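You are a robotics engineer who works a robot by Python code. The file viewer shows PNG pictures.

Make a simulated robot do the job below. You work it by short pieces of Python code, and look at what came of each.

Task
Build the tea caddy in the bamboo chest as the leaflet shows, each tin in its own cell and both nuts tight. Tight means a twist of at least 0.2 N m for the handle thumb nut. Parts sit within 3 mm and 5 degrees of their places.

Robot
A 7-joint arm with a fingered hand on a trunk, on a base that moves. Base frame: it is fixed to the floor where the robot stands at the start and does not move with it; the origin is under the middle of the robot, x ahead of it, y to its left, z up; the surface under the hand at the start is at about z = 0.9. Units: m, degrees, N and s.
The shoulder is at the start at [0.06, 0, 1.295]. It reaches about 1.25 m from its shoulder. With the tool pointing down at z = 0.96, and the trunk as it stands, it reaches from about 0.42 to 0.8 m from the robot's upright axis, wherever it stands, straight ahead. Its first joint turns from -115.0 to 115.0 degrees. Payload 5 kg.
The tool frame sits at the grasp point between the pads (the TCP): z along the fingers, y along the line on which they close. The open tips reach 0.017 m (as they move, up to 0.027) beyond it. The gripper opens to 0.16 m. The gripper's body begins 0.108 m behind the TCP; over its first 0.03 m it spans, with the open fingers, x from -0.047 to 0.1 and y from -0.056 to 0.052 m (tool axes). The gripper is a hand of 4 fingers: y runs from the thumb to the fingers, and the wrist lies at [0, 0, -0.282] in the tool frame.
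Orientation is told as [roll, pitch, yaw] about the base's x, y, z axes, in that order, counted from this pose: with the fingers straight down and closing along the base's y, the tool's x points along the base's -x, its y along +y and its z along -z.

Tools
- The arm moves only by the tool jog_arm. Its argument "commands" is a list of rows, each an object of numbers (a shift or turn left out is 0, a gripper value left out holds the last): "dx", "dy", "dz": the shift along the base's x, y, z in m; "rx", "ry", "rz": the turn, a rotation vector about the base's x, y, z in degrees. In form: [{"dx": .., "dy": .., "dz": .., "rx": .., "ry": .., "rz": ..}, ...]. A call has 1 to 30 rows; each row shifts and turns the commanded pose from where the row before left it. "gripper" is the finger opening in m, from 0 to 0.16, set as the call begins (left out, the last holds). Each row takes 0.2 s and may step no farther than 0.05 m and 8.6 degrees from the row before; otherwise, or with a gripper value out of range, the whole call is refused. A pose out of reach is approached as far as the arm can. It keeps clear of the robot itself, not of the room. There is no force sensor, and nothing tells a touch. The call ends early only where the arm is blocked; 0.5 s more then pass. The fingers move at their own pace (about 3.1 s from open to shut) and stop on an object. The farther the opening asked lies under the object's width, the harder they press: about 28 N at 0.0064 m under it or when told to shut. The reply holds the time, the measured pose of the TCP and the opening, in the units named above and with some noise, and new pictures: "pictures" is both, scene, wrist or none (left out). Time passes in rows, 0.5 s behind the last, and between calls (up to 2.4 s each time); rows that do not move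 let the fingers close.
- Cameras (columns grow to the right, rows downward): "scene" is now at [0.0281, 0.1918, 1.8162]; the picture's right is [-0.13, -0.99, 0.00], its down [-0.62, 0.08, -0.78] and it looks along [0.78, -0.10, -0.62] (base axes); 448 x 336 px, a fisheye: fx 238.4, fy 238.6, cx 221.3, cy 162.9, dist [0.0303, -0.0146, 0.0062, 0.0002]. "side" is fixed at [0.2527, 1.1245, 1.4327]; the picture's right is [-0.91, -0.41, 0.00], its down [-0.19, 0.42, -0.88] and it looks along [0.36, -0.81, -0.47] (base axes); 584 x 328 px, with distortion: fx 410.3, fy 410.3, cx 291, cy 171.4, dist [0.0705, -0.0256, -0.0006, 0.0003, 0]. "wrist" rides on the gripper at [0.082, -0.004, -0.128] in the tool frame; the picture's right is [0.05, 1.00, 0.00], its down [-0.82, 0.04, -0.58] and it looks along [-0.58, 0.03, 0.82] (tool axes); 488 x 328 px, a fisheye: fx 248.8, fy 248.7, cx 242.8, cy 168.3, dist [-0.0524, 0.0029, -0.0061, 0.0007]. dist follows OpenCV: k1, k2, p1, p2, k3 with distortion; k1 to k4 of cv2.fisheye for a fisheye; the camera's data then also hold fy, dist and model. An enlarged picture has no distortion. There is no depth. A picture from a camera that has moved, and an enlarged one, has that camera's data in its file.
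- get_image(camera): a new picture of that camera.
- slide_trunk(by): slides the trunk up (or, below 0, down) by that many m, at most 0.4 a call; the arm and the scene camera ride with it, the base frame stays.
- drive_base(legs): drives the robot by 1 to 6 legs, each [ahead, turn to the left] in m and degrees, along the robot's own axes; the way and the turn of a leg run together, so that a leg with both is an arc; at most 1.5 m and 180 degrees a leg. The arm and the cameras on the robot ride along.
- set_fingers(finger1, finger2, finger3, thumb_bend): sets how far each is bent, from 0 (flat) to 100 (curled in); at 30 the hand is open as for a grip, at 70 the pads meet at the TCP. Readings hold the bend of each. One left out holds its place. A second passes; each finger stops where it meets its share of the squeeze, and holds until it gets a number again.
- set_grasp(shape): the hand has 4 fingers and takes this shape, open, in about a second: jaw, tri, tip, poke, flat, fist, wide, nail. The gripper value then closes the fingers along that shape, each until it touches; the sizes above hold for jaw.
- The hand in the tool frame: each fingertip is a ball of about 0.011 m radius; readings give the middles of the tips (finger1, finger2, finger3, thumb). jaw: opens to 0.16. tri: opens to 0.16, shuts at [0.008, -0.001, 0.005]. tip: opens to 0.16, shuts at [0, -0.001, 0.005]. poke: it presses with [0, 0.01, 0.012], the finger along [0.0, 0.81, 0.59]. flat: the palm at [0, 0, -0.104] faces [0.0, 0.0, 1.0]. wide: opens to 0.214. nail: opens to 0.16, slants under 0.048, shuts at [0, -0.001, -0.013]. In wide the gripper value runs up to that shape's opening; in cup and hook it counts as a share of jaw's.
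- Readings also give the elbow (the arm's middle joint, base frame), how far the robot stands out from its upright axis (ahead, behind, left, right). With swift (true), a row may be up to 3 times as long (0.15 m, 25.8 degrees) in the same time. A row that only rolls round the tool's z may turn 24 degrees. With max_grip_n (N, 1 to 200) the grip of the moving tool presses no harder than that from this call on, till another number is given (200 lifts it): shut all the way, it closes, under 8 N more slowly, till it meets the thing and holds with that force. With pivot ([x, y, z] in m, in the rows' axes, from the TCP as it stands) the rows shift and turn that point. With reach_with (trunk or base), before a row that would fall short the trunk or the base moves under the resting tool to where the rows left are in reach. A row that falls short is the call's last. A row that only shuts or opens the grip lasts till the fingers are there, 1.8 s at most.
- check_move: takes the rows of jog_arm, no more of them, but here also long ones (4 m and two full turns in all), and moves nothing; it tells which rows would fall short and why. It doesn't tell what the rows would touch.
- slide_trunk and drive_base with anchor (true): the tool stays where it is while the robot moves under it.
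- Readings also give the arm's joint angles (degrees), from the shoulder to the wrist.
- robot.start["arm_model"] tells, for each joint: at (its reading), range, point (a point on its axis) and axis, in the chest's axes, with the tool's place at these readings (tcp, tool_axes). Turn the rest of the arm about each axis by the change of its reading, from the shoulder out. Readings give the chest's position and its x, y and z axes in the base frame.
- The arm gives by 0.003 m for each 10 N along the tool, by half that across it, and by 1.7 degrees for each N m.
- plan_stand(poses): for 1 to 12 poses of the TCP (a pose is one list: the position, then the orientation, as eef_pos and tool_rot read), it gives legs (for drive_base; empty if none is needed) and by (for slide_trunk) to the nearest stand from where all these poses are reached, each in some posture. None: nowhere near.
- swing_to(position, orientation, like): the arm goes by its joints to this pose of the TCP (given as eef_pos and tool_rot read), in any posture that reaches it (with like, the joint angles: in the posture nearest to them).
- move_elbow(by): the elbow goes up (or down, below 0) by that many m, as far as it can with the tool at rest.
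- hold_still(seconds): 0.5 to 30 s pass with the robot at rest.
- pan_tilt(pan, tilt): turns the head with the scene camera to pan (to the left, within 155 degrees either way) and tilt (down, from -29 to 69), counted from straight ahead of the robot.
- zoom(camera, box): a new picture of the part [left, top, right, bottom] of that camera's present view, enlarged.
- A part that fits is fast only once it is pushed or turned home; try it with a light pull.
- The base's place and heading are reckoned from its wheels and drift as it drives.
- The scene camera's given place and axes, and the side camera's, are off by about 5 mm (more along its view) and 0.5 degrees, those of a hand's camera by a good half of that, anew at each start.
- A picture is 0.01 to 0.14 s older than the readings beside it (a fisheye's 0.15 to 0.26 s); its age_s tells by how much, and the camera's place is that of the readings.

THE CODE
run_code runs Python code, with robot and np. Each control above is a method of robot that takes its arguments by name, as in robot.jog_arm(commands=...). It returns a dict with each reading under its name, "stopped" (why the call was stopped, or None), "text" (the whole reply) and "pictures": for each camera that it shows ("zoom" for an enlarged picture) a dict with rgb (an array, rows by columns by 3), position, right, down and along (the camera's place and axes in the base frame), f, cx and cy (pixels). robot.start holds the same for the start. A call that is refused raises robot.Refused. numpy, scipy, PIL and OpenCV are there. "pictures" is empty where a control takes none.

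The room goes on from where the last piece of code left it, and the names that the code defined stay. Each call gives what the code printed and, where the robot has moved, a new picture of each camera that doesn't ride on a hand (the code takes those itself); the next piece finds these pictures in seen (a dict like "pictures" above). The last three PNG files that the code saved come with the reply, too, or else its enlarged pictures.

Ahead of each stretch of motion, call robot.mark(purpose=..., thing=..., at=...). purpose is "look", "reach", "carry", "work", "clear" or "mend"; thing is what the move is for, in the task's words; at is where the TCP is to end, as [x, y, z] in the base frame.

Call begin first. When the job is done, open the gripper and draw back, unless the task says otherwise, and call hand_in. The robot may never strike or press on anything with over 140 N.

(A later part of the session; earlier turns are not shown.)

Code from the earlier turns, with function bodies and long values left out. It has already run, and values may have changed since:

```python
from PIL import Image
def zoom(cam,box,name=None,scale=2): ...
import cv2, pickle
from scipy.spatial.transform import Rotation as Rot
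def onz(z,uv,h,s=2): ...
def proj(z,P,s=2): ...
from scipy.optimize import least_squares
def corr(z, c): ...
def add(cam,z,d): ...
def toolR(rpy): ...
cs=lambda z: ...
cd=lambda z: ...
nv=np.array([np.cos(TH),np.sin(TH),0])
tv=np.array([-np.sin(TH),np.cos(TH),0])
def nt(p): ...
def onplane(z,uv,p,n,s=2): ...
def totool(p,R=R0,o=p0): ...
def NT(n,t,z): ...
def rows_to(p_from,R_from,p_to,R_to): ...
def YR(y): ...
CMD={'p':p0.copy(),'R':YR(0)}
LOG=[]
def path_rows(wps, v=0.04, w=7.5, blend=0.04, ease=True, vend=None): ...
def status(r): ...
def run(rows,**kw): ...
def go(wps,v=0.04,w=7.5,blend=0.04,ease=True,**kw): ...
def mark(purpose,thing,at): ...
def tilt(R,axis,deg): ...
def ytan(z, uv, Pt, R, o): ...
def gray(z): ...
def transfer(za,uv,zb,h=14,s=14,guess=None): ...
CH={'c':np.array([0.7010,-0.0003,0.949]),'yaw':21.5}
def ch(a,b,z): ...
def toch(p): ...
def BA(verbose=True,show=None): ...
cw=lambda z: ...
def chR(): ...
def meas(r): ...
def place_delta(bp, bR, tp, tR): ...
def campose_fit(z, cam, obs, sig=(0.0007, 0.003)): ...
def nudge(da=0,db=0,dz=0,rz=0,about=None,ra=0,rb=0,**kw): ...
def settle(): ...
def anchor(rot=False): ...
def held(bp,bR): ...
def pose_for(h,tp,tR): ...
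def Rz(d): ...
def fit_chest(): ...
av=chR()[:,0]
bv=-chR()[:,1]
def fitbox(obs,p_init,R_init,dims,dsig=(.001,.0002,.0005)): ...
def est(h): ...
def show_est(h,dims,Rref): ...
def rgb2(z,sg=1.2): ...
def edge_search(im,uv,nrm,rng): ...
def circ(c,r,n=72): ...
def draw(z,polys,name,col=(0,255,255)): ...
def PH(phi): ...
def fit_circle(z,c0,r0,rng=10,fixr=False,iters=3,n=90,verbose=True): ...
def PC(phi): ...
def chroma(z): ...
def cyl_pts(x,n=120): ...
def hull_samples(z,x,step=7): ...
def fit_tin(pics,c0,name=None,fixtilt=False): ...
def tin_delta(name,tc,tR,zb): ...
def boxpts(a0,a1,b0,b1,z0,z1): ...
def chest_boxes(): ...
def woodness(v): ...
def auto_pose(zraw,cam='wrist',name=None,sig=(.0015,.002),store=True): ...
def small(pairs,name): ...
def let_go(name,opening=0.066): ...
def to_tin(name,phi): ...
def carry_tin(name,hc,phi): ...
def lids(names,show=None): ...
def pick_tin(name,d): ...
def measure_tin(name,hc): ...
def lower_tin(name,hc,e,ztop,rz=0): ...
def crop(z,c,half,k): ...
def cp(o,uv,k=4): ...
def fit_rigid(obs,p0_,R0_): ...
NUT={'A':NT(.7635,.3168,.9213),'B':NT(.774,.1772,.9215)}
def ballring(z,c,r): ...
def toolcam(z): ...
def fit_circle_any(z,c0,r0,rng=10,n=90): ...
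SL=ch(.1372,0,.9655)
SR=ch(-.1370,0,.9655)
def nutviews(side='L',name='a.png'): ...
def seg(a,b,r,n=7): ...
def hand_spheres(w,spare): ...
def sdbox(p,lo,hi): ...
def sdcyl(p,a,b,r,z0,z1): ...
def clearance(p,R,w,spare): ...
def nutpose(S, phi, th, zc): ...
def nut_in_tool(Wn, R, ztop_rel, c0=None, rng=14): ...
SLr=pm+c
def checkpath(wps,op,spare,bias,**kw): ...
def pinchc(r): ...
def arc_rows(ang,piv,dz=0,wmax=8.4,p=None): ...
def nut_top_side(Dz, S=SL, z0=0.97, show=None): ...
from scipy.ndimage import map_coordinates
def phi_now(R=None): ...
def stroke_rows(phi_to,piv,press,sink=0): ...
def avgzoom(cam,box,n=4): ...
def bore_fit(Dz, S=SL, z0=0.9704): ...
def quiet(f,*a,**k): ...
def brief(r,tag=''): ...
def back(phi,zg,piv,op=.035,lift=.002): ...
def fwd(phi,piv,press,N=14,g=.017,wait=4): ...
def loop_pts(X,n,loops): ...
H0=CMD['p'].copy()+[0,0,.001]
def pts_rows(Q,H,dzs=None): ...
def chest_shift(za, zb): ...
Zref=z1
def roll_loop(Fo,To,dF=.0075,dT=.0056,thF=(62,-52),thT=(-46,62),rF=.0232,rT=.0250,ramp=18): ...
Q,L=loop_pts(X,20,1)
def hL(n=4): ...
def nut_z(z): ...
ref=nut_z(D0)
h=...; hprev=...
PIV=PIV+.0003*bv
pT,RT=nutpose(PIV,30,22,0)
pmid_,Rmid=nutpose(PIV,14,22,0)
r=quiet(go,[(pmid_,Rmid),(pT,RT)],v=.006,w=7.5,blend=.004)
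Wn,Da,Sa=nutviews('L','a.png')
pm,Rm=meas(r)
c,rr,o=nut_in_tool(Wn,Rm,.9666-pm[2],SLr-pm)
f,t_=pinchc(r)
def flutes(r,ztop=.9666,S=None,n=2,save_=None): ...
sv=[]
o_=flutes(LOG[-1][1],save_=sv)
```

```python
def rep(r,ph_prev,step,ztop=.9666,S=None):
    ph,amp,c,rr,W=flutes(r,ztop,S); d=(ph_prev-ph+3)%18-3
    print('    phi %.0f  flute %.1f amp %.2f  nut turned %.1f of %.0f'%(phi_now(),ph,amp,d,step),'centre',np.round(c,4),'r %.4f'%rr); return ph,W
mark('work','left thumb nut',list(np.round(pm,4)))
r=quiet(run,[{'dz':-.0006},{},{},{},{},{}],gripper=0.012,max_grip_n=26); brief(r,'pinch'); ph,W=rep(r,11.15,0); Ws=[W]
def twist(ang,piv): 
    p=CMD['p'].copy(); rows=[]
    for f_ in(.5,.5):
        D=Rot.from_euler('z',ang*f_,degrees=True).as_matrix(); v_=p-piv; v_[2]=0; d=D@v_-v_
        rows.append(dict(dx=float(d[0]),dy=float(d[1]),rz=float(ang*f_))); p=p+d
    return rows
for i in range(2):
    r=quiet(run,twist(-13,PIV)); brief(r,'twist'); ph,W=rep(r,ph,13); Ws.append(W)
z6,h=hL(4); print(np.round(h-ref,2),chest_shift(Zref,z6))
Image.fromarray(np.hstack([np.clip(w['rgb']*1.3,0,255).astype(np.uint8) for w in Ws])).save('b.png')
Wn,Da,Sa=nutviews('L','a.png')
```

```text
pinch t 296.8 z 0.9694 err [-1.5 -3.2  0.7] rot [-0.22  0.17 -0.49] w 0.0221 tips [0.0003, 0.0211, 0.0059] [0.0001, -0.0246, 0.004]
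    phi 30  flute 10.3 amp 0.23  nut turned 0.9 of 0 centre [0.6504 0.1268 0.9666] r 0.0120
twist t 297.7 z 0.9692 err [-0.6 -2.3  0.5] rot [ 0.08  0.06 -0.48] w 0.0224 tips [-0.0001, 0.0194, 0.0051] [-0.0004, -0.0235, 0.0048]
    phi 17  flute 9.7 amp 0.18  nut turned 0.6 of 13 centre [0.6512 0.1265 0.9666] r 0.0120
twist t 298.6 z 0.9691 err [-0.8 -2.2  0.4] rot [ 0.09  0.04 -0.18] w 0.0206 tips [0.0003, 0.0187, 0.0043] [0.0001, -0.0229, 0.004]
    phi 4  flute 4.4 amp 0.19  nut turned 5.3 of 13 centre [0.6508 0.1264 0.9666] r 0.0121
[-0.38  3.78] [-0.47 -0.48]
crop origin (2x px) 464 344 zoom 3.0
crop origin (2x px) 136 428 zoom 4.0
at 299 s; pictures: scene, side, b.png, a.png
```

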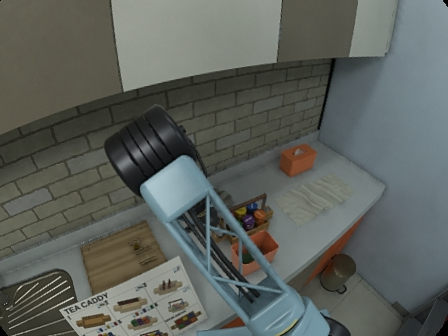

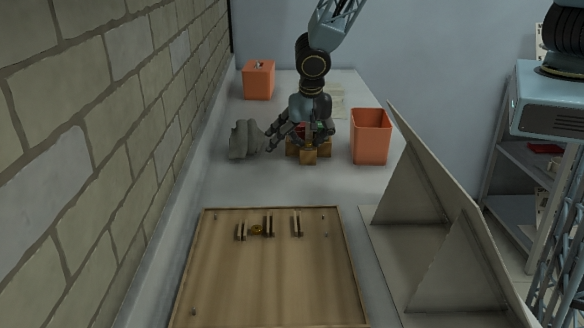

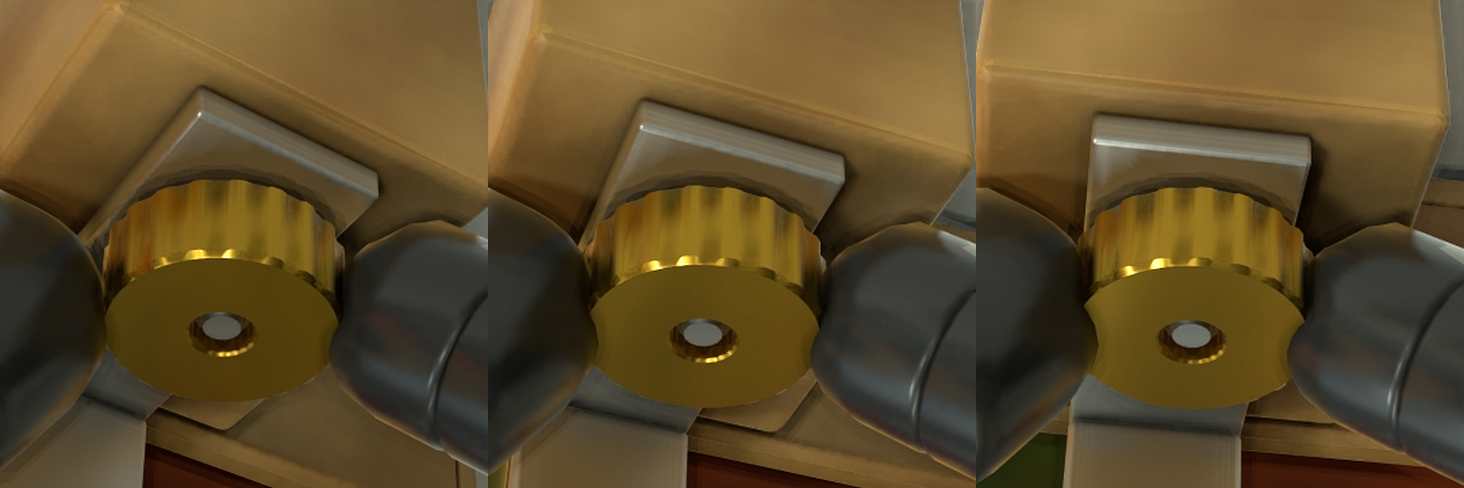

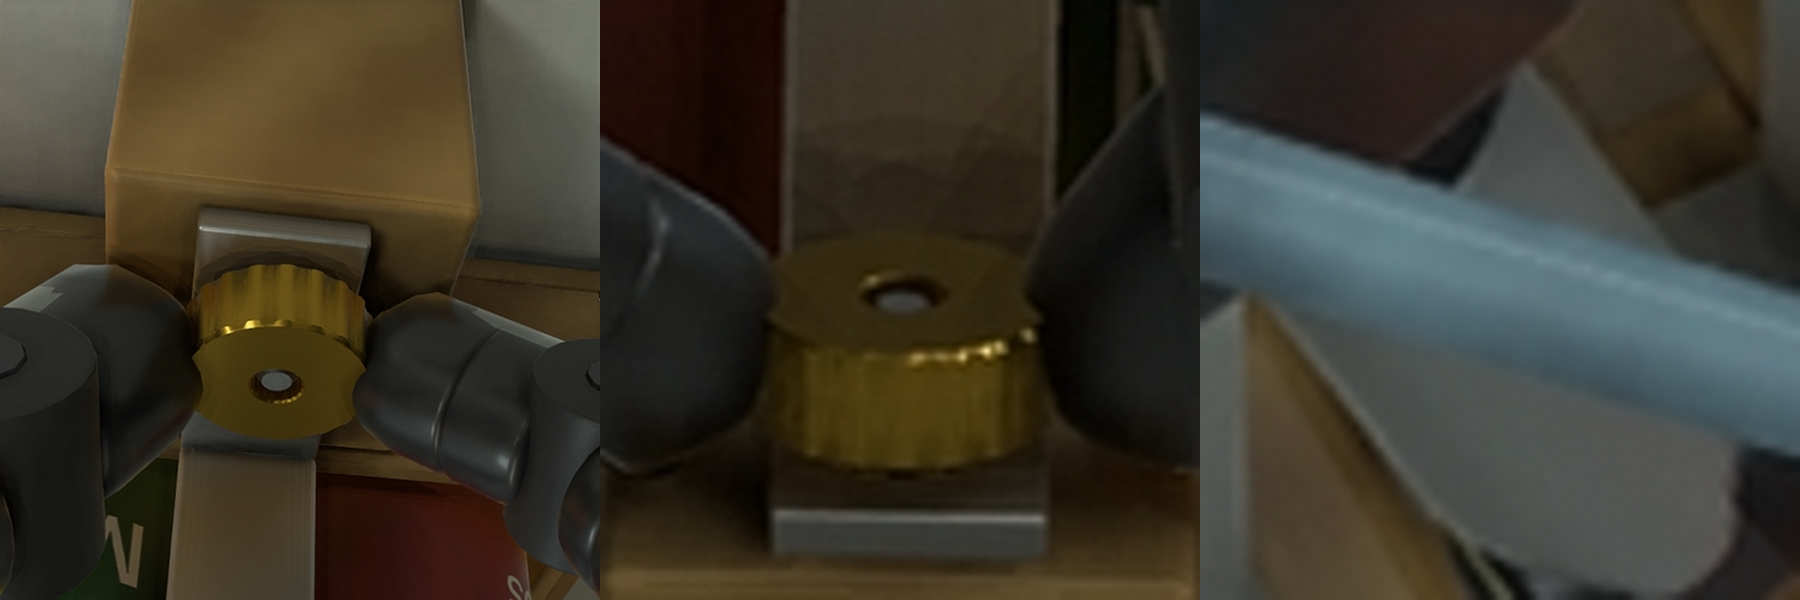

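```python
r=quiet(run,[{}]*6,gripper=0.0,max_grip_n=30); brief(r,'pinch'); ph,W=rep(r,ph,0); Ws=[W]
for i in range(2):
    r=quiet(run,twist(-13,PIV)); brief(r,'twist'); ph,W=rep(r,ph,13); Ws.append(W)
z6,h=hL(4); print(np.round(h-ref,2),chest_shift(Zref,z6))
Image.fromarray(np.hstack([np.clip(w['rgb']*1.3,0,255).astype(np.uint8) for w in Ws])).save('b.png')
Wn,Da,Sa=nutviews('L','a.png'); print(r['text'])
```

```text
pinch t 300.3 z 0.9689 err [-0.9 -2.3  0.2] rot [ 0.05  0.13 -0.12] w 0.0205 tips [0.0003, 0.0182, 0.0043] [-0.0002, -0.0225, 0.0039]
    phi 4  flute 4.6 amp 0.19  nut turned -0.2 of 0 centre [0.651  0.1266 0.9666] r 0.0121
twist t 301.1 z 0.9695 err [-1.1 -2.7  0.8] rot [-0.18  0.34  0.17] w 0.0205 tips [0.0003, 0.0182, 0.0043] [-0.0002, -0.0225, 0.0039]
    phi -9  flute 12.3 amp 0.23  nut turned 10.4 of 13 centre [0.6503 0.1261 0.9666] r 0.0121
twist t 301.8 z 0.9690 err [-0.7 -4.2  0.3] rot [-0.2   0.19  0.25] w 0.0199 tips [0.0003, 0.0182, 0.0043] [-0.0002, -0.0238, 0.0038]
    phi -22  flute 2.7 amp 0.25  nut turned 9.6 of 13 centre [0.6505 0.1274 0.9666] r 0.0119
[-0.14  3.79] [-1.98 -2.01]
crop origin (2x px) 464 344 zoom 3.0
crop origin (2x px) 136 428 zoom 4.0
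time: 301.8
eef_pos: [0.6516, 0.128, 0.969]
tool_rot: [-0.2, -22.2, -90.3]
width: 0.0199
shape: tip
bend: [26.0, 67.0, 26.0, 65.0]
fingertips: [[0.0298, 0.0958, 0.0033], [0.0003, 0.0182, 0.0043], [-0.0299, 0.096, 0.0038], [-0.0002, -0.0238, 0.0038]]
joint angles: [-47.0, 50.7, -33.4, 107.0, 8.0, 36.9, 15.8]
elbow: [0.3564, 0.2823, 1.58]
joints allow a turn about the tool's z of: [200.0, -240.0]
trunk travel left (down, up): [-0.65, 0.34]
robot x, y, heading: [-0.0028, 0.0005, -0.2]
stands out: [0.76, 0.31, 0.368, 0.35]
chest position: [-0.0004, 0.0011, 1.2938]
chest axes: [[1.0, -0.0002, -0.0001], [0.0002, 1.0, 0.0001], [0.0001, -0.0001, 1.0]]
head pan, tilt: [-7.5, 38.5]
at 302 s; pictures: scene, side, b.png, a.png
```

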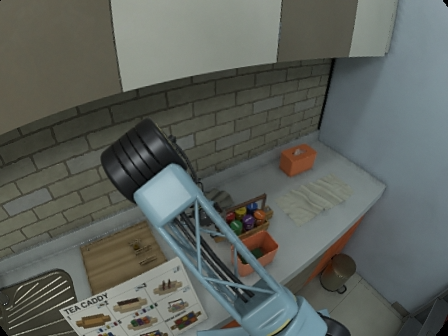

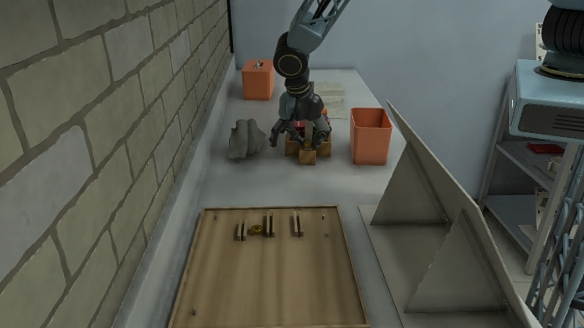

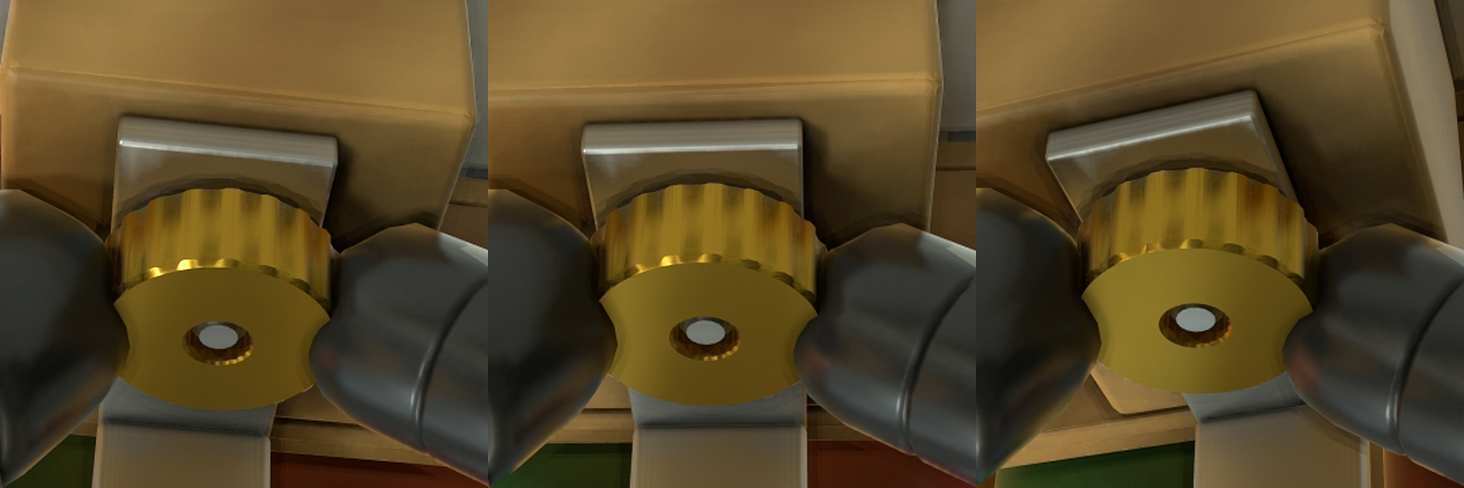

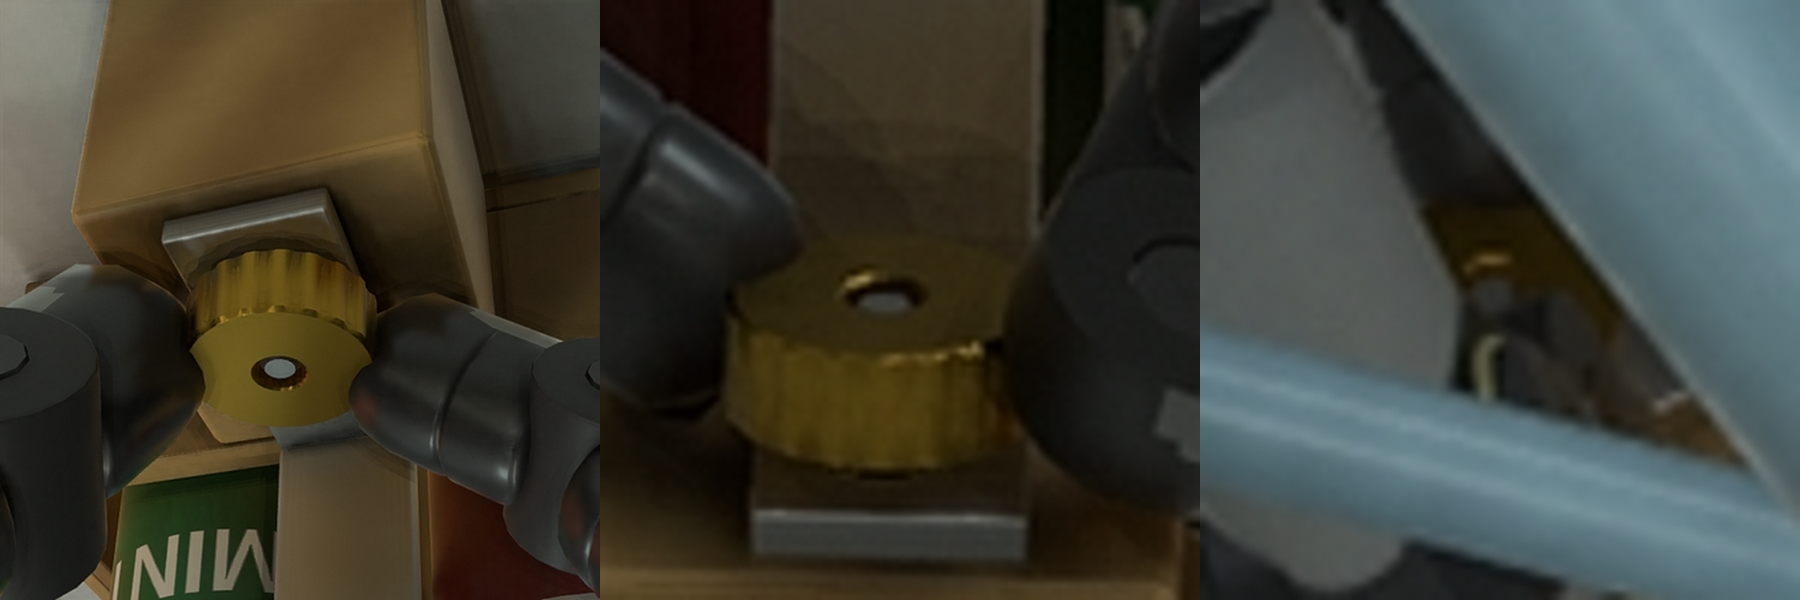

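```python
g=robot.get_image(camera='wrist'); print(g.keys()); print(g['text'][:400])
def camrot(n=8):
    Rs=[];ps=[]
    for _ in range(n):
        z=robot.get_image(camera='wrist')['pictures']['wrist']; Rs.append(np.c_[z['right'],z['down'],z['along']]); ps.append(z['position'])
    return Rot.from_matrix(np.array(Rs)).mean(),np.mean(ps,0),np.degrees((Rot.from_matrix(np.array(Rs))*Rot.from_matrix(np.array(Rs)).mean().inv()).as_rotvec().std(0))
Ra,pa,sd=camrot(); print(sd,pa)
Wl=avgzoom('wrist',[120,0,380,260],3); Wfull=robot.get_image(camera='wrist')['pictures']['wrist']
Dl=avgzoom('side',[250,20,370,170],4)
```

```text
dict_keys(['stopped', 'text', 'taken', 'pictures'])
taken
[0. 0. 0.] [0.647  0.2525 1.0566]
at 302 s; pictures: 658_zoom.png, 659_zoom.png, 660_zoom.png
```

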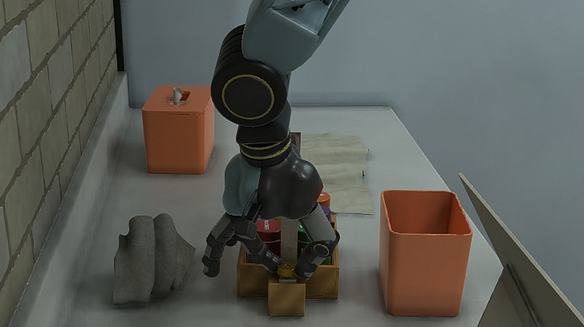

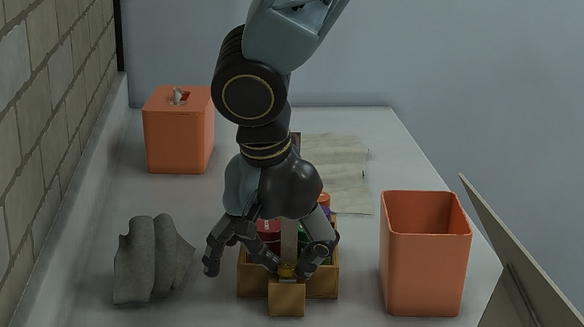

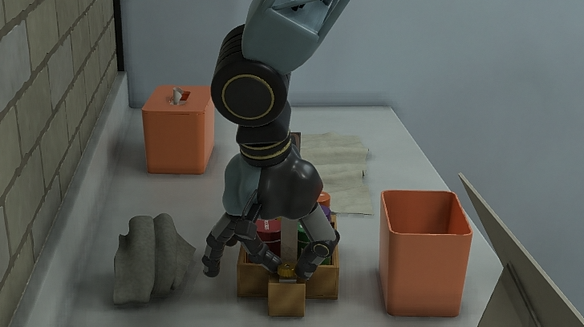

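```python
mark('clear','left thumb nut',list(np.round(CMD['p'],4)))
r=quiet(run,[{},{},{}],gripper=.034); brief(r,'open')
Rb,pb,sd=camrot(2); print('spring-back',(Rb*Ra.inv()).as_rotvec(degrees=True),(pb-pa)*1000)
ph2,W=rep(r,ph,0)
Wu=avgzoom('wrist',[120,0,380,260],3); Du=avgzoom('side',[250,20,370,170],4)
z6,h=hL(4); print(np.round(h-ref,2),chest_shift(Zref,z6))
Image.fromarray(np.hstack([np.clip(w['rgb']*1.3,0,255).astype(np.uint8) for w in (Wl,Wu)])).resize((1952,976),Image.LANCZOS).save('b.png')
```

```text
open t 303.8 z 0.9696 err [-0.6 -2.5  0.9] rot [ 0.19 -0.37 -0.23] w 0.0337 tips [0.0, 0.0291, 0.0057] [0.0, -0.0299, 0.0048]
spring-back [ 0.3709 -0.5487 -0.747 ] [3.3 1.7 1.8]
    phi -22  flute 3.6 amp 0.25  nut turned -0.9 of 0 centre [0.6505 0.1276 0.9666] r 0.0120
[-0.23  3.72] [-2.17 -2.07]
at 304 s; pictures: scene, side, b.png
```

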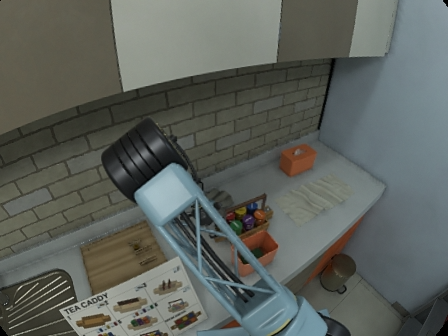

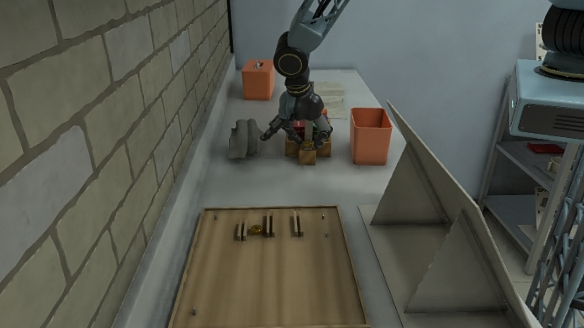

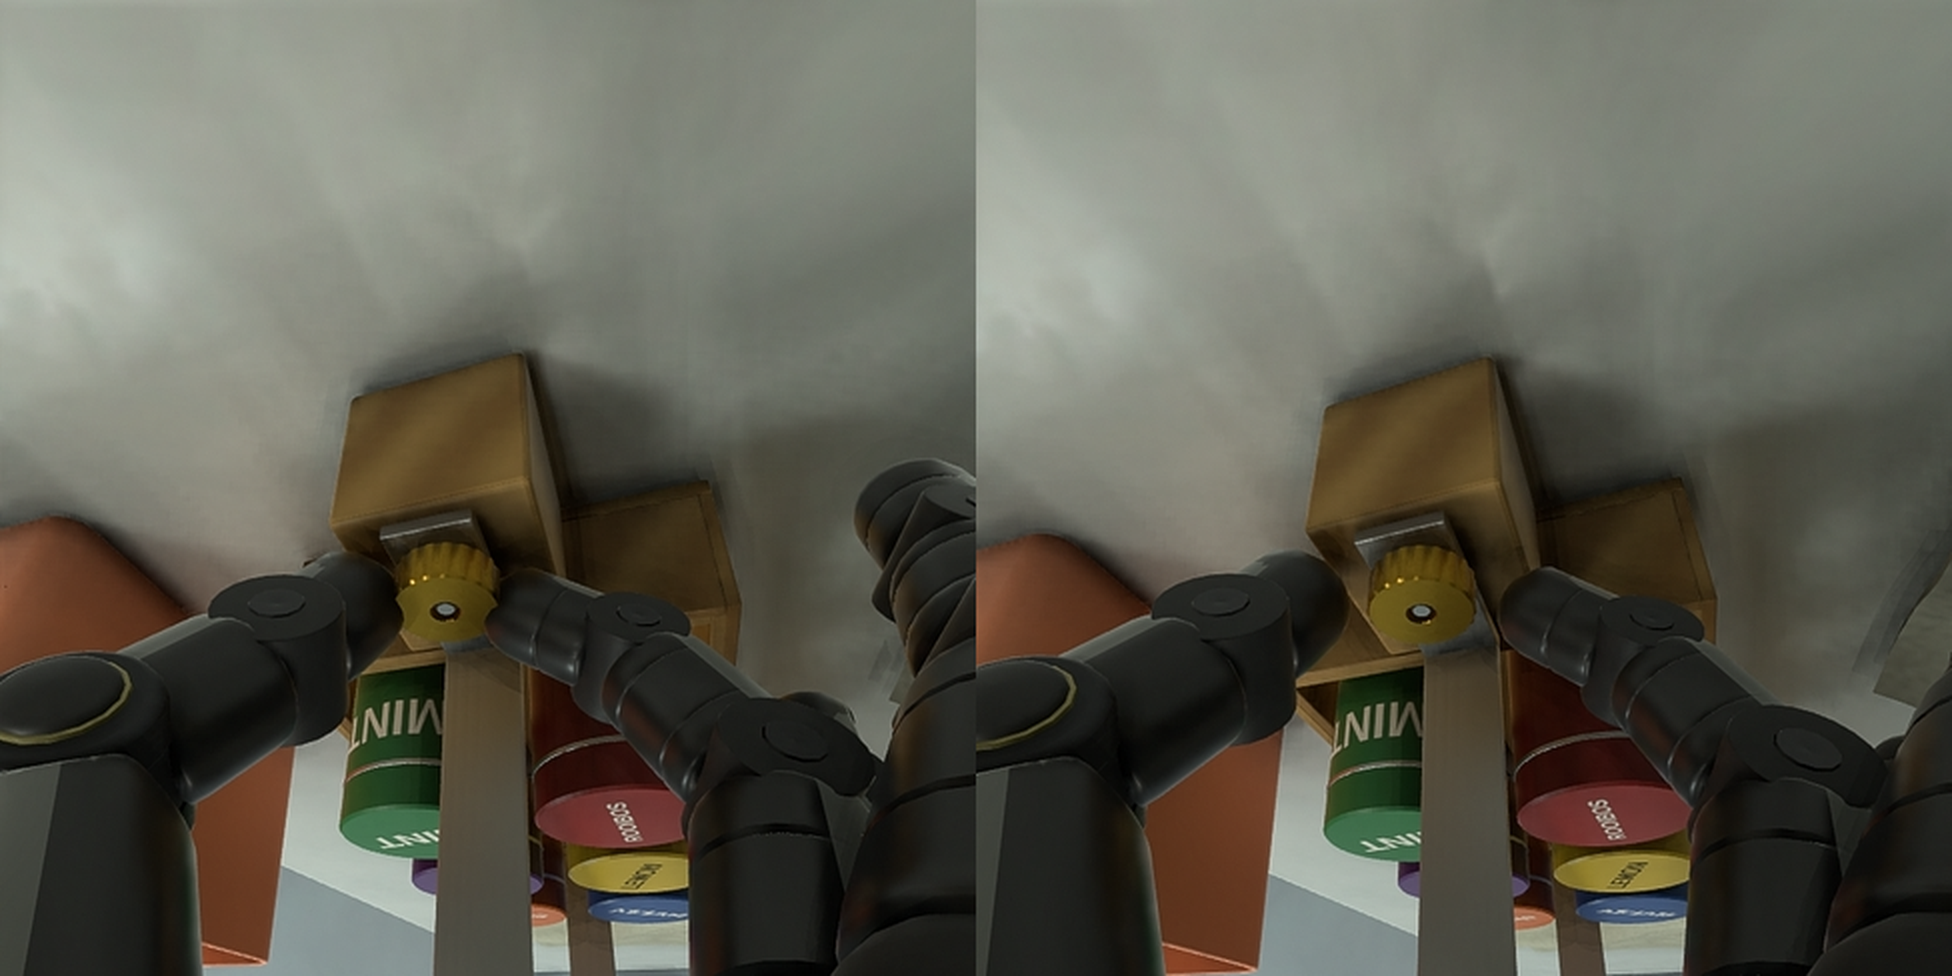

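```python
a=np.clip(Wl['rgb']*1.3,0,255).astype(np.uint8); b=np.clip(Wu['rgb']*1.3,0,255).astype(np.uint8)
up=lambda x:cv2.cvtColor(cv2.resize(x,None,fx=2,fy=2,interpolation=cv2.INTER_CUBIC),cv2.COLOR_RGB2GRAY).astype(np.float32)
def track(A,B,pts,h=14,s=22):
    out=[]
    for u,v in pts:
        u,v=int(u),int(v); T=A[v-h:v+h+1,u-h:u+h+1]; y0=max(0,v-h-s); x0=max(0,u-h-s); S_=B[y0:v+h+s+1,x0:u+h+s+1]
        M=cv2.matchTemplate(S_,T,cv2.TM_CCOEFF_NORMED); j,i=np.unravel_index(M.argmax(),M.shape)
        pk=lambda m0,m1,m2:.5*(m0-m2)/(m0-2*m1+m2)
        try: out.append((x0+i+h+pk(*M[j,i-1:i+2]),y0+j+h+pk(*M[j-1:j+2,i]),M.max()))
        except Exception: out.append((np.nan,np.nan,0))
    return np.array(out)
pts=[(352,398,.9),(522,353,.9),(332,522,.9497),(524,479,.9497),(469,514,.9535),(445,611,.9653),(708,484,.9),(620,820,.992),(652,880,.992),(640,910,.992),(395,850,.992),(400,722,.965),(55,522,.9),(268,958,1.02)]
T_=track(up(a),up(b),[p[:2] for p in pts]); print(np.round(T_-[(p[0],p[1],0) for p in pts],2))
cam=cw(Wl); X=np.array([onz(cam,np.array(p[:2],float),p[2]) for p in pts]); ok=T_[:,2]>.85
tcp=np.array(LOG[-1][1]['eef_pos'])
def moved(x):
    D=Rot.from_rotvec(x[:3],degrees=True).as_matrix(); o=dict(cam)
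    for k in('right','down','along'): o[k]=D@np.array(cam[k])
    o['position']=tcp+D@(np.array(cam['position'])-tcp)+x[3:]/1000; return o
s=least_squares(lambda x:(proj(moved(x),X[ok])-T_[ok,:2]).ravel(),np.zeros(6),loss='soft_l1',f_scale=.4)
print('rot deg',np.round(s.x[:3],2),'TCP mm',np.round(s.x[3:],2),'rms',np.sqrt((s.fun**2).mean()),ok.sum())
```

```text
[[-2.26  7.91  0.99]
 [-6.37  4.13  0.99]
 [-1.63  3.63  0.92]
 [-4.98  2.11  0.97]
 [-2.86  2.18  0.98]
 [-0.36  1.79  0.95]
 [-2.41 -2.55  0.95]
 [ 6.07 -2.41  0.91]
 [ 9.87 -0.89  0.96]
 [12.25  0.07  0.97]
 [ 8.13  3.14  0.96]
 [ 4.95  3.11  0.98]
 [ 6.84 17.21  0.97]
 [  nan   nan  0.  ]]
rot deg [ 0.64 -0.7  -1.45] TCP mm [0.05 1.32 0.68] rms 0.7533284658123486 13
at 304 s; pictures: none, as the robot has not moved
```

```python
print(NUT)
NB=np.array(NUT['B']); bias=np.array([.002,.0025,0])
RB=PH(90); pB=np.r_[NB[:2],.947]-RB@np.array([0,-.001,0])+bias; pB[2]=.947
p0=CMD['p'].copy()
w1=(p0+.012*av+[0,0,.028],nutpose(PIV,-16,20,0)[1])
w2=(p0+.09*av+.02*bv+[0,0,.05],nutpose(PIV,12,12,0)[1])
w3=(pB+[0,0,.04]-.03*tv,PH(84))
wpsB=[w1,w2,w3,(pB,RB)]
checkpath(wpsB,.036,0,bias,v=.04,w=8,blend=.03)
rows=path_rows(wpsB,v=.04,w=8,blend=.03); print(len(rows)); print(robot.check_move(commands=rows)['text'])
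```

```text
{'A': array([0.5474, 0.6194, 0.9213]), 'B': array([0.618 , 0.4986, 0.9215])}
17ra 40ra 50ra 70ra 94co 93co 90co 86co 83co 79co 76co 73co 70co 67co 56co 34co 25co
17
every row is in reach
fingertips at the last pose, as now bent (base frame): [[0.538, 0.597, 0.961], [0.607, 0.525, 0.942], [0.592, 0.623, 0.961], [0.632, 0.472, 0.944]]
at 304 s; pictures: scene, side
```

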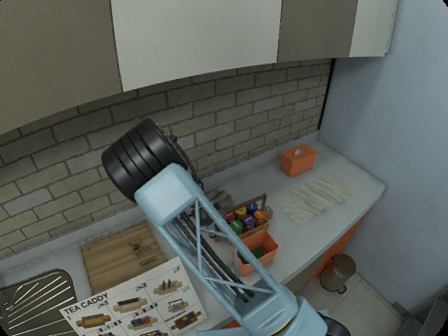

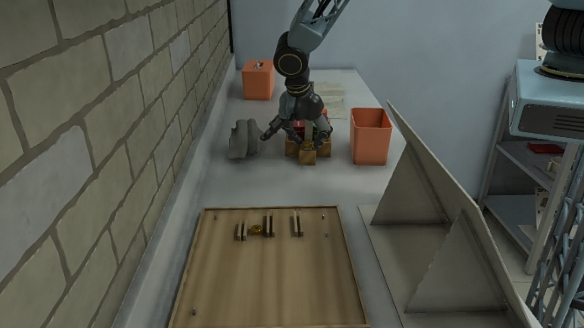

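```python
mark('reach','right thumb nut',list(np.round(np.r_[NB[:2],.926],4)))
r=run(rows); r=settle()
pm,Rm=meas(r)
Wn=zoom('wrist',[165,55,325,215],'a.png')
c,rr,o=nut_in_tool(Wn,Rm,.9211-pm[2],NB-pm,rng=25); print(c,rr,pm+c,NB)
f,t_=pinchc(r); print('finger',f,'thumb',t_,'mid-nut',((f+t_)/2-(pm+c))*1000, 'n,t',((f+t_)/2-(pm+c))@nv*1000,((f+t_)/2-(pm+c))@tv*1000)
Z=zoom('side',[206,180,306,250],'b.png')
```

```text
t 307.8 stopped None ntz [0.7753 0.1773 0.9467] err mm [-0.4489 -2.7644 -0.3   ] rot err [ 0.2236 -0.0028 -0.2998] w 0.0337 bend [2.0, 61.0, 1.0, 62.0]
  joints [-35.2, 53.6, 9.8, 87.8, -12.3, 39.6, -65.2] elbow ntz [0.4755 0.0474 1.5587]
t 308.3 stopped None ntz [0.7753 0.1775 0.9467] err mm [-0.5489 -2.5644 -0.3   ] rot err [ 0.3136  0.0408 -0.2997] w 0.0337 bend [2.0, 61.0, 1.0, 62.0]
  joints [-35.1, 53.6, 9.9, 87.8, -12.2, 39.5, -65.2] elbow ntz [0.4755 0.0474 1.5587]
[-0.0012 -0.0015 -0.0256] 0.012336140345742388 [0.6178 0.4979 0.9211] [0.618  0.4986 0.9215]
finger [0.6064 0.5257 0.9412] thumb [0.632  0.4725 0.9417] mid-nut [ 1.3476  1.1278 20.348 ] n,t 1.7056416774828342 0.422941921477961
at 308 s; pictures: scene, side, a.png, b.png
```

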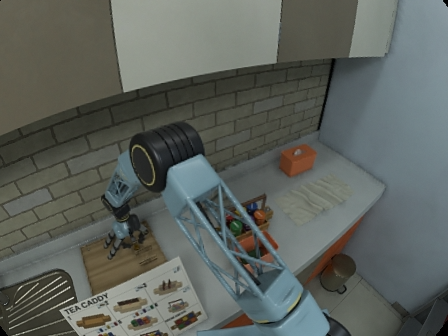

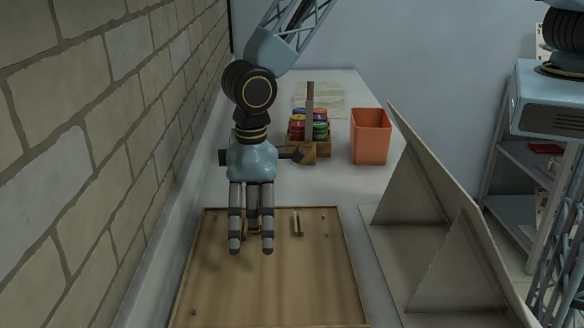

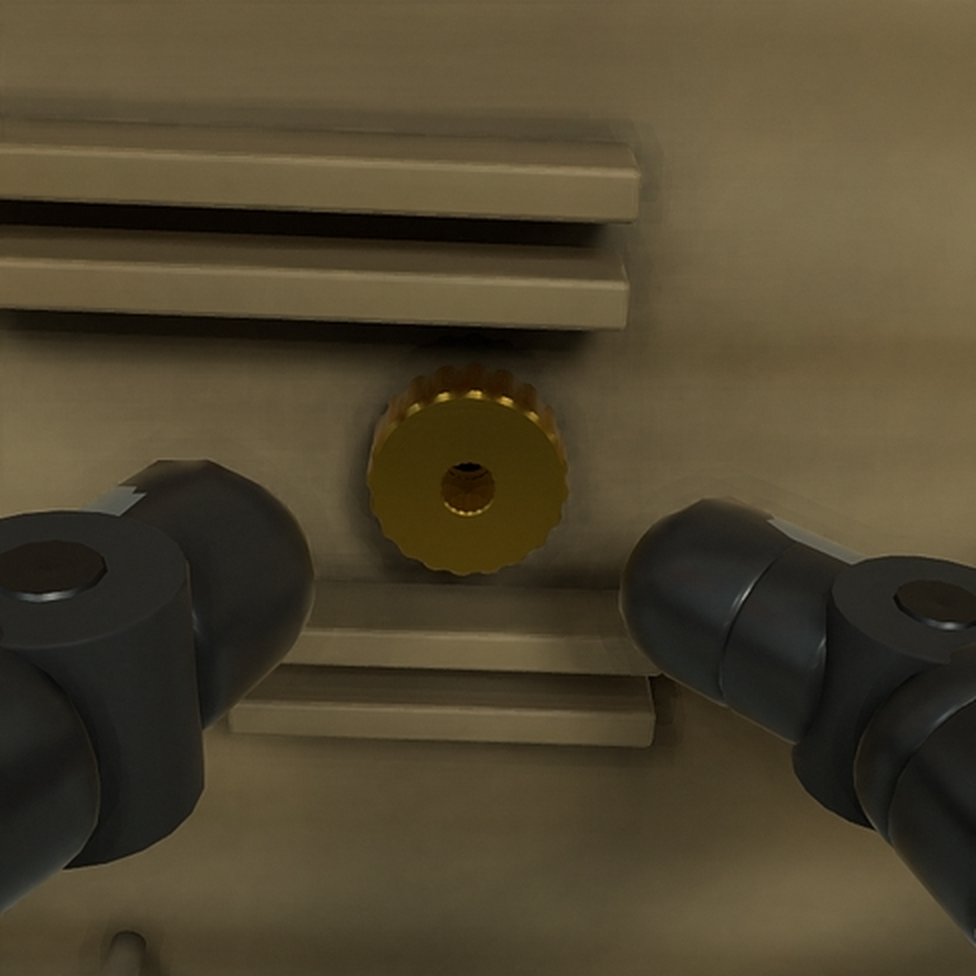

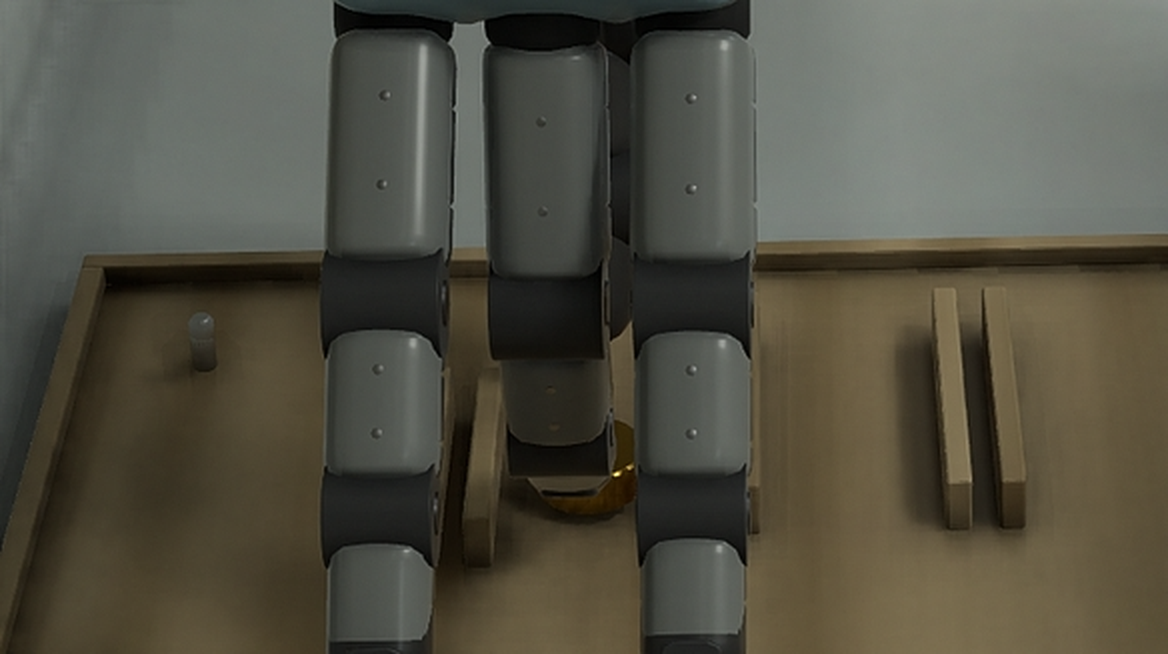

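```python
tgt=CMD['p']-.0013*nv-.0004*tv; tgt[2]=.9260
r=quiet(go,[(tgt,CMD['R'])],v=.008); brief(r,'down')
r=quiet(run,[{}],gripper=0.0,max_grip_n=10); brief(r,'pinch'); print(r['bend'],r['fingertips'])
pm,Rm=meas(r)
Wn=zoom('wrist',[185,85,305,205],'a.png')
c,rr,o=nut_in_tool(Wn,Rm,.9211-pm[2],NB-pm,rng=25); print(c,rr,pm+c,Rm.T@c)
```

```text
down t 309.4 z 0.9277 err [-0.2 -2.3  1.7] rot [ 0.22 -0.   -0.3 ] w 0.0337 tips [0.0, 0.0291, 0.0057] [0.0, -0.0299, 0.0048]
pinch t 310.9 z 0.9275 err [-0.2 -2.2  1.5] rot [ 0.22 -0.   -0.3 ] w 0.02 tips [-0.0006, 0.0205, 0.0067] [-0.0001, -0.022, 0.0041]
[13.0, 65.0, 12.0, 65.0] [[0.0293, 0.1108, -0.0044], [-0.0006, 0.0205, 0.0067], [-0.0301, 0.1127, -0.0052], [-0.0001, -0.022, 0.0041]]
[-0.0003 -0.001  -0.0064] 0.01223623069615519 [0.6181 0.4978 0.9211] [ 0.0007 -0.0008  0.0064]
at 311 s; pictures: scene, side, a.png
```

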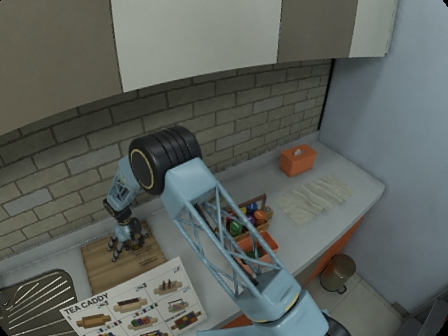

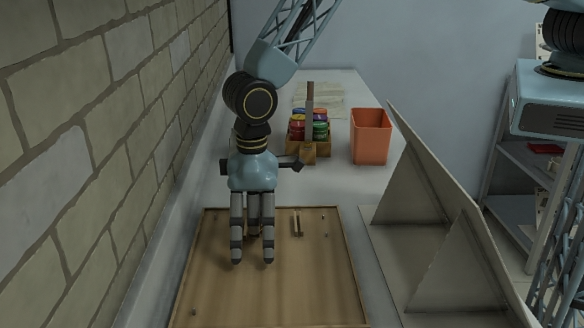

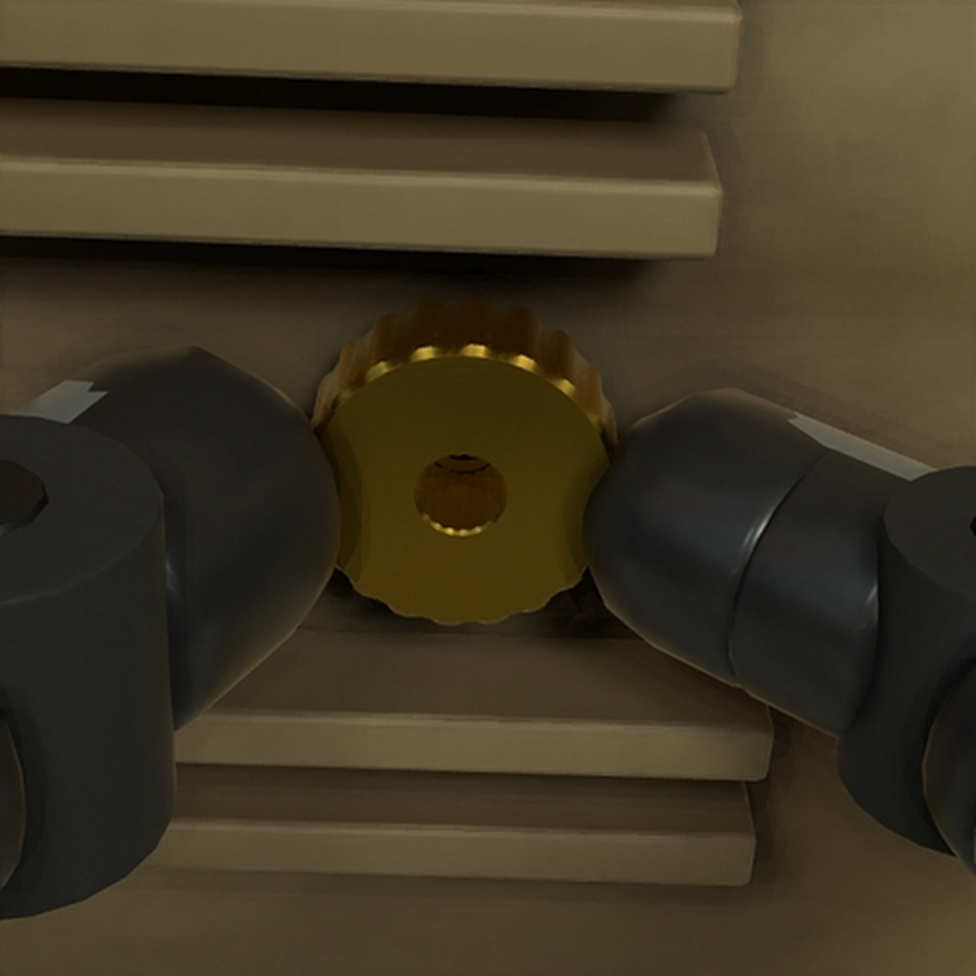

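```python
print(CH)
Sz=avgzoom('scene',[205,180,285,250],4); Dz=avgzoom('side',[280,75,340,170],4)
def box(a0,a1,b0,b1,z,n=14): 
    C_=[(a0,b0),(a1,b0),(a1,b1),(a0,b1),(a0,b0)]; return np.array([ch(*(np.array(p)+(np.array(q)-np.array(p))*s),z) for p,q in zip(C_,C_[1:]) for s in np.linspace(0,1,n)])
polys=[box(-.099,.099,-.068,.068,.9501),np.array([SL,SR])]
draw(cs(Sz),polys,'a.png'); draw(cd(Dz),polys,'b.png')
for th in(0,22):
    out=[]
    for phi in range(145,231,5):
        p,R=nutpose(SR,phi,th,.9713 if th==0 else .9655)
        m=min(clearance(p,R,.034,0),clearance(p,R,.022,1)); out.append('%d:%.0f%s'%(phi,m[0]*1000,m[1][:2]))
    print(th,' '.join(out))
```

```text
{'c': array([0.7009, 0.0002, 0.9501]), 'yaw': np.float64(21.379409866090462)}
0 145:-11ti 150:-6ti 155:1ti 160:4up 165:4up 170:4up 175:4up 180:4up 185:4up 190:4up 195:4up 200:4up 205:4up 210:4up 215:2up 220:-1up 225:-3up 230:-6up
22 145:-6ti 150:1ti 155:5di 160:10di 165:14di 170:17di 175:21di 180:23up 185:21up 190:19up 195:17up 200:15up 205:13up 210:11up 215:8up 220:6up 225:3up 230:1up
at 311 s; pictures: a.png, b.png
```

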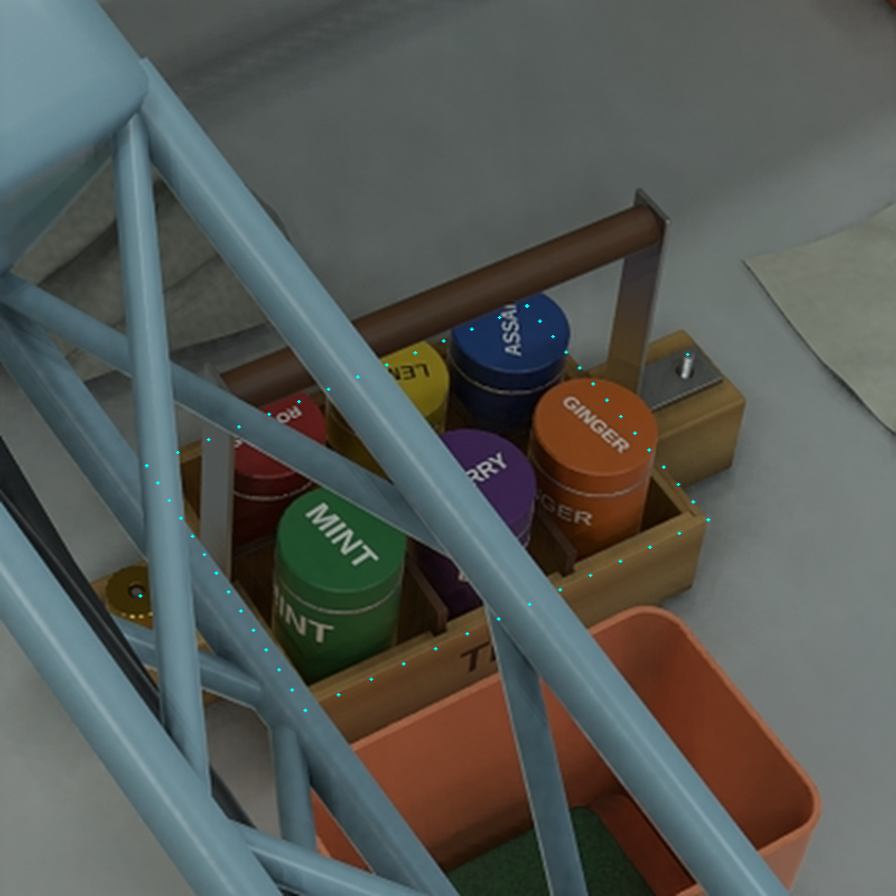

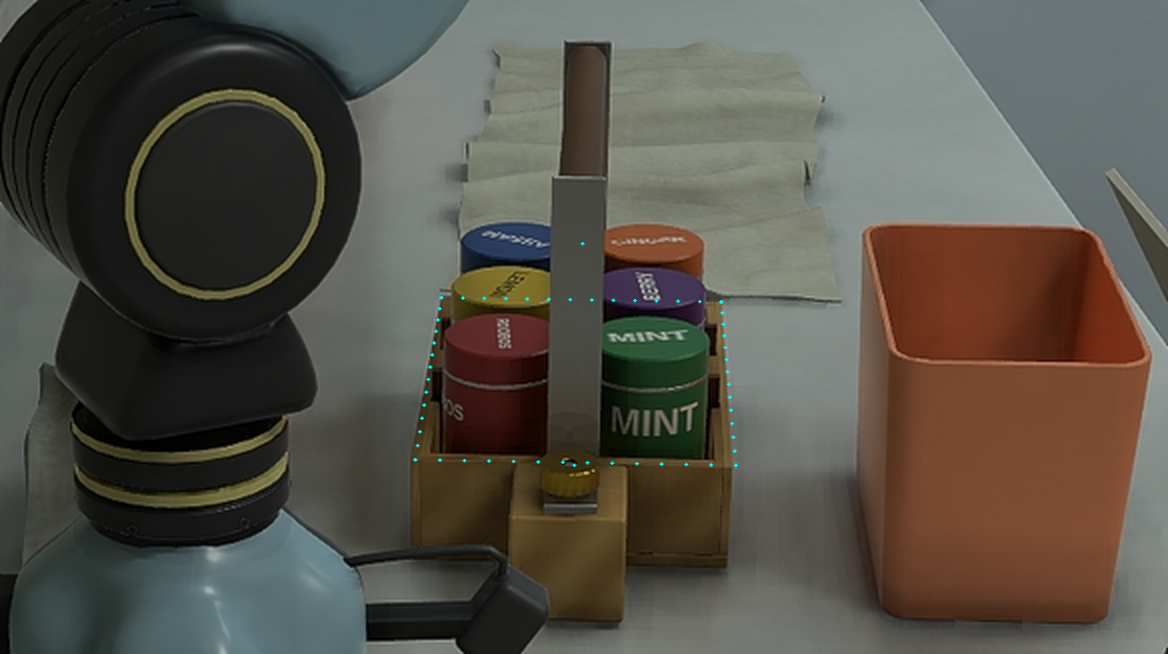

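```python
pH=np.r_[SR[:2],1.007]+bias
mark('carry','right thumb nut',list(np.round(np.r_[SR[:2],.977],4)))
r=quiet(run,[{},{},{},{'dz':.004},{'dz':.008},{'dz':.008}]); brief(r,'lift')
pm,Rm=meas(r)
Wn=zoom('wrist',[185,85,305,205],'a.png')
c,rr,o=nut_in_tool(Wn,Rm,-.0064,np.zeros(3),rng=25); print(c,rr,Rm.T@c)
p0=CMD['p'].copy()
wpsC=[(p0+[0,0,.04],PC(98)),(ch(.27,.045,1.085),PC(135)),(ch(.12,0,1.128),PC(165)),(ch(-.14,0,1.128)+bias,PC(203)),(pH,PC(208))]
checkpath(wpsC,.022,1,bias,v=.038,w=8,blend=.04)
rowsC=path_rows(wpsC,v=.038,w=8,blend=.04); print(len(rowsC)); print(robot.check_move(commands=rowsC)['text'])
```

```text
lift t 312.5 z 0.9470 err [-0.5 -2.   1. ] rot [ 0.36 -0.05 -0.3 ] w 0.0187 tips [-0.0002, 0.0201, 0.0061] [-0.0001, -0.022, 0.0041]
[-0.0006 -0.0009 -0.0064] 0.012057935249112523 [ 0.0009 -0.0006  0.0064]
43co 72co 87co 102co 116co 131co 146co 138ba 110up 83ba 55up 37up 36up 39ba 39ba 39ba 39ba 36up 30up 15up 8up 7up 7up
23
would fall short: row 19, 20, 21, 22, 23 (row 19: joint 7 at its end (1 is at the shoulder); short by 0.034 m and 6.0 degrees; another posture of the arm reaches the last pose; with reach_with the robot looks for a place from which the rows are in reach)
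fingertips at the last pose, as now bent (base frame): [[0.709, -0.223, 1.007], [0.738, -0.143, 1.002], [0.662, -0.186, 1.007], [0.767, -0.111, 1.004]]
at 313 s; pictures: scene, side, a.png
```

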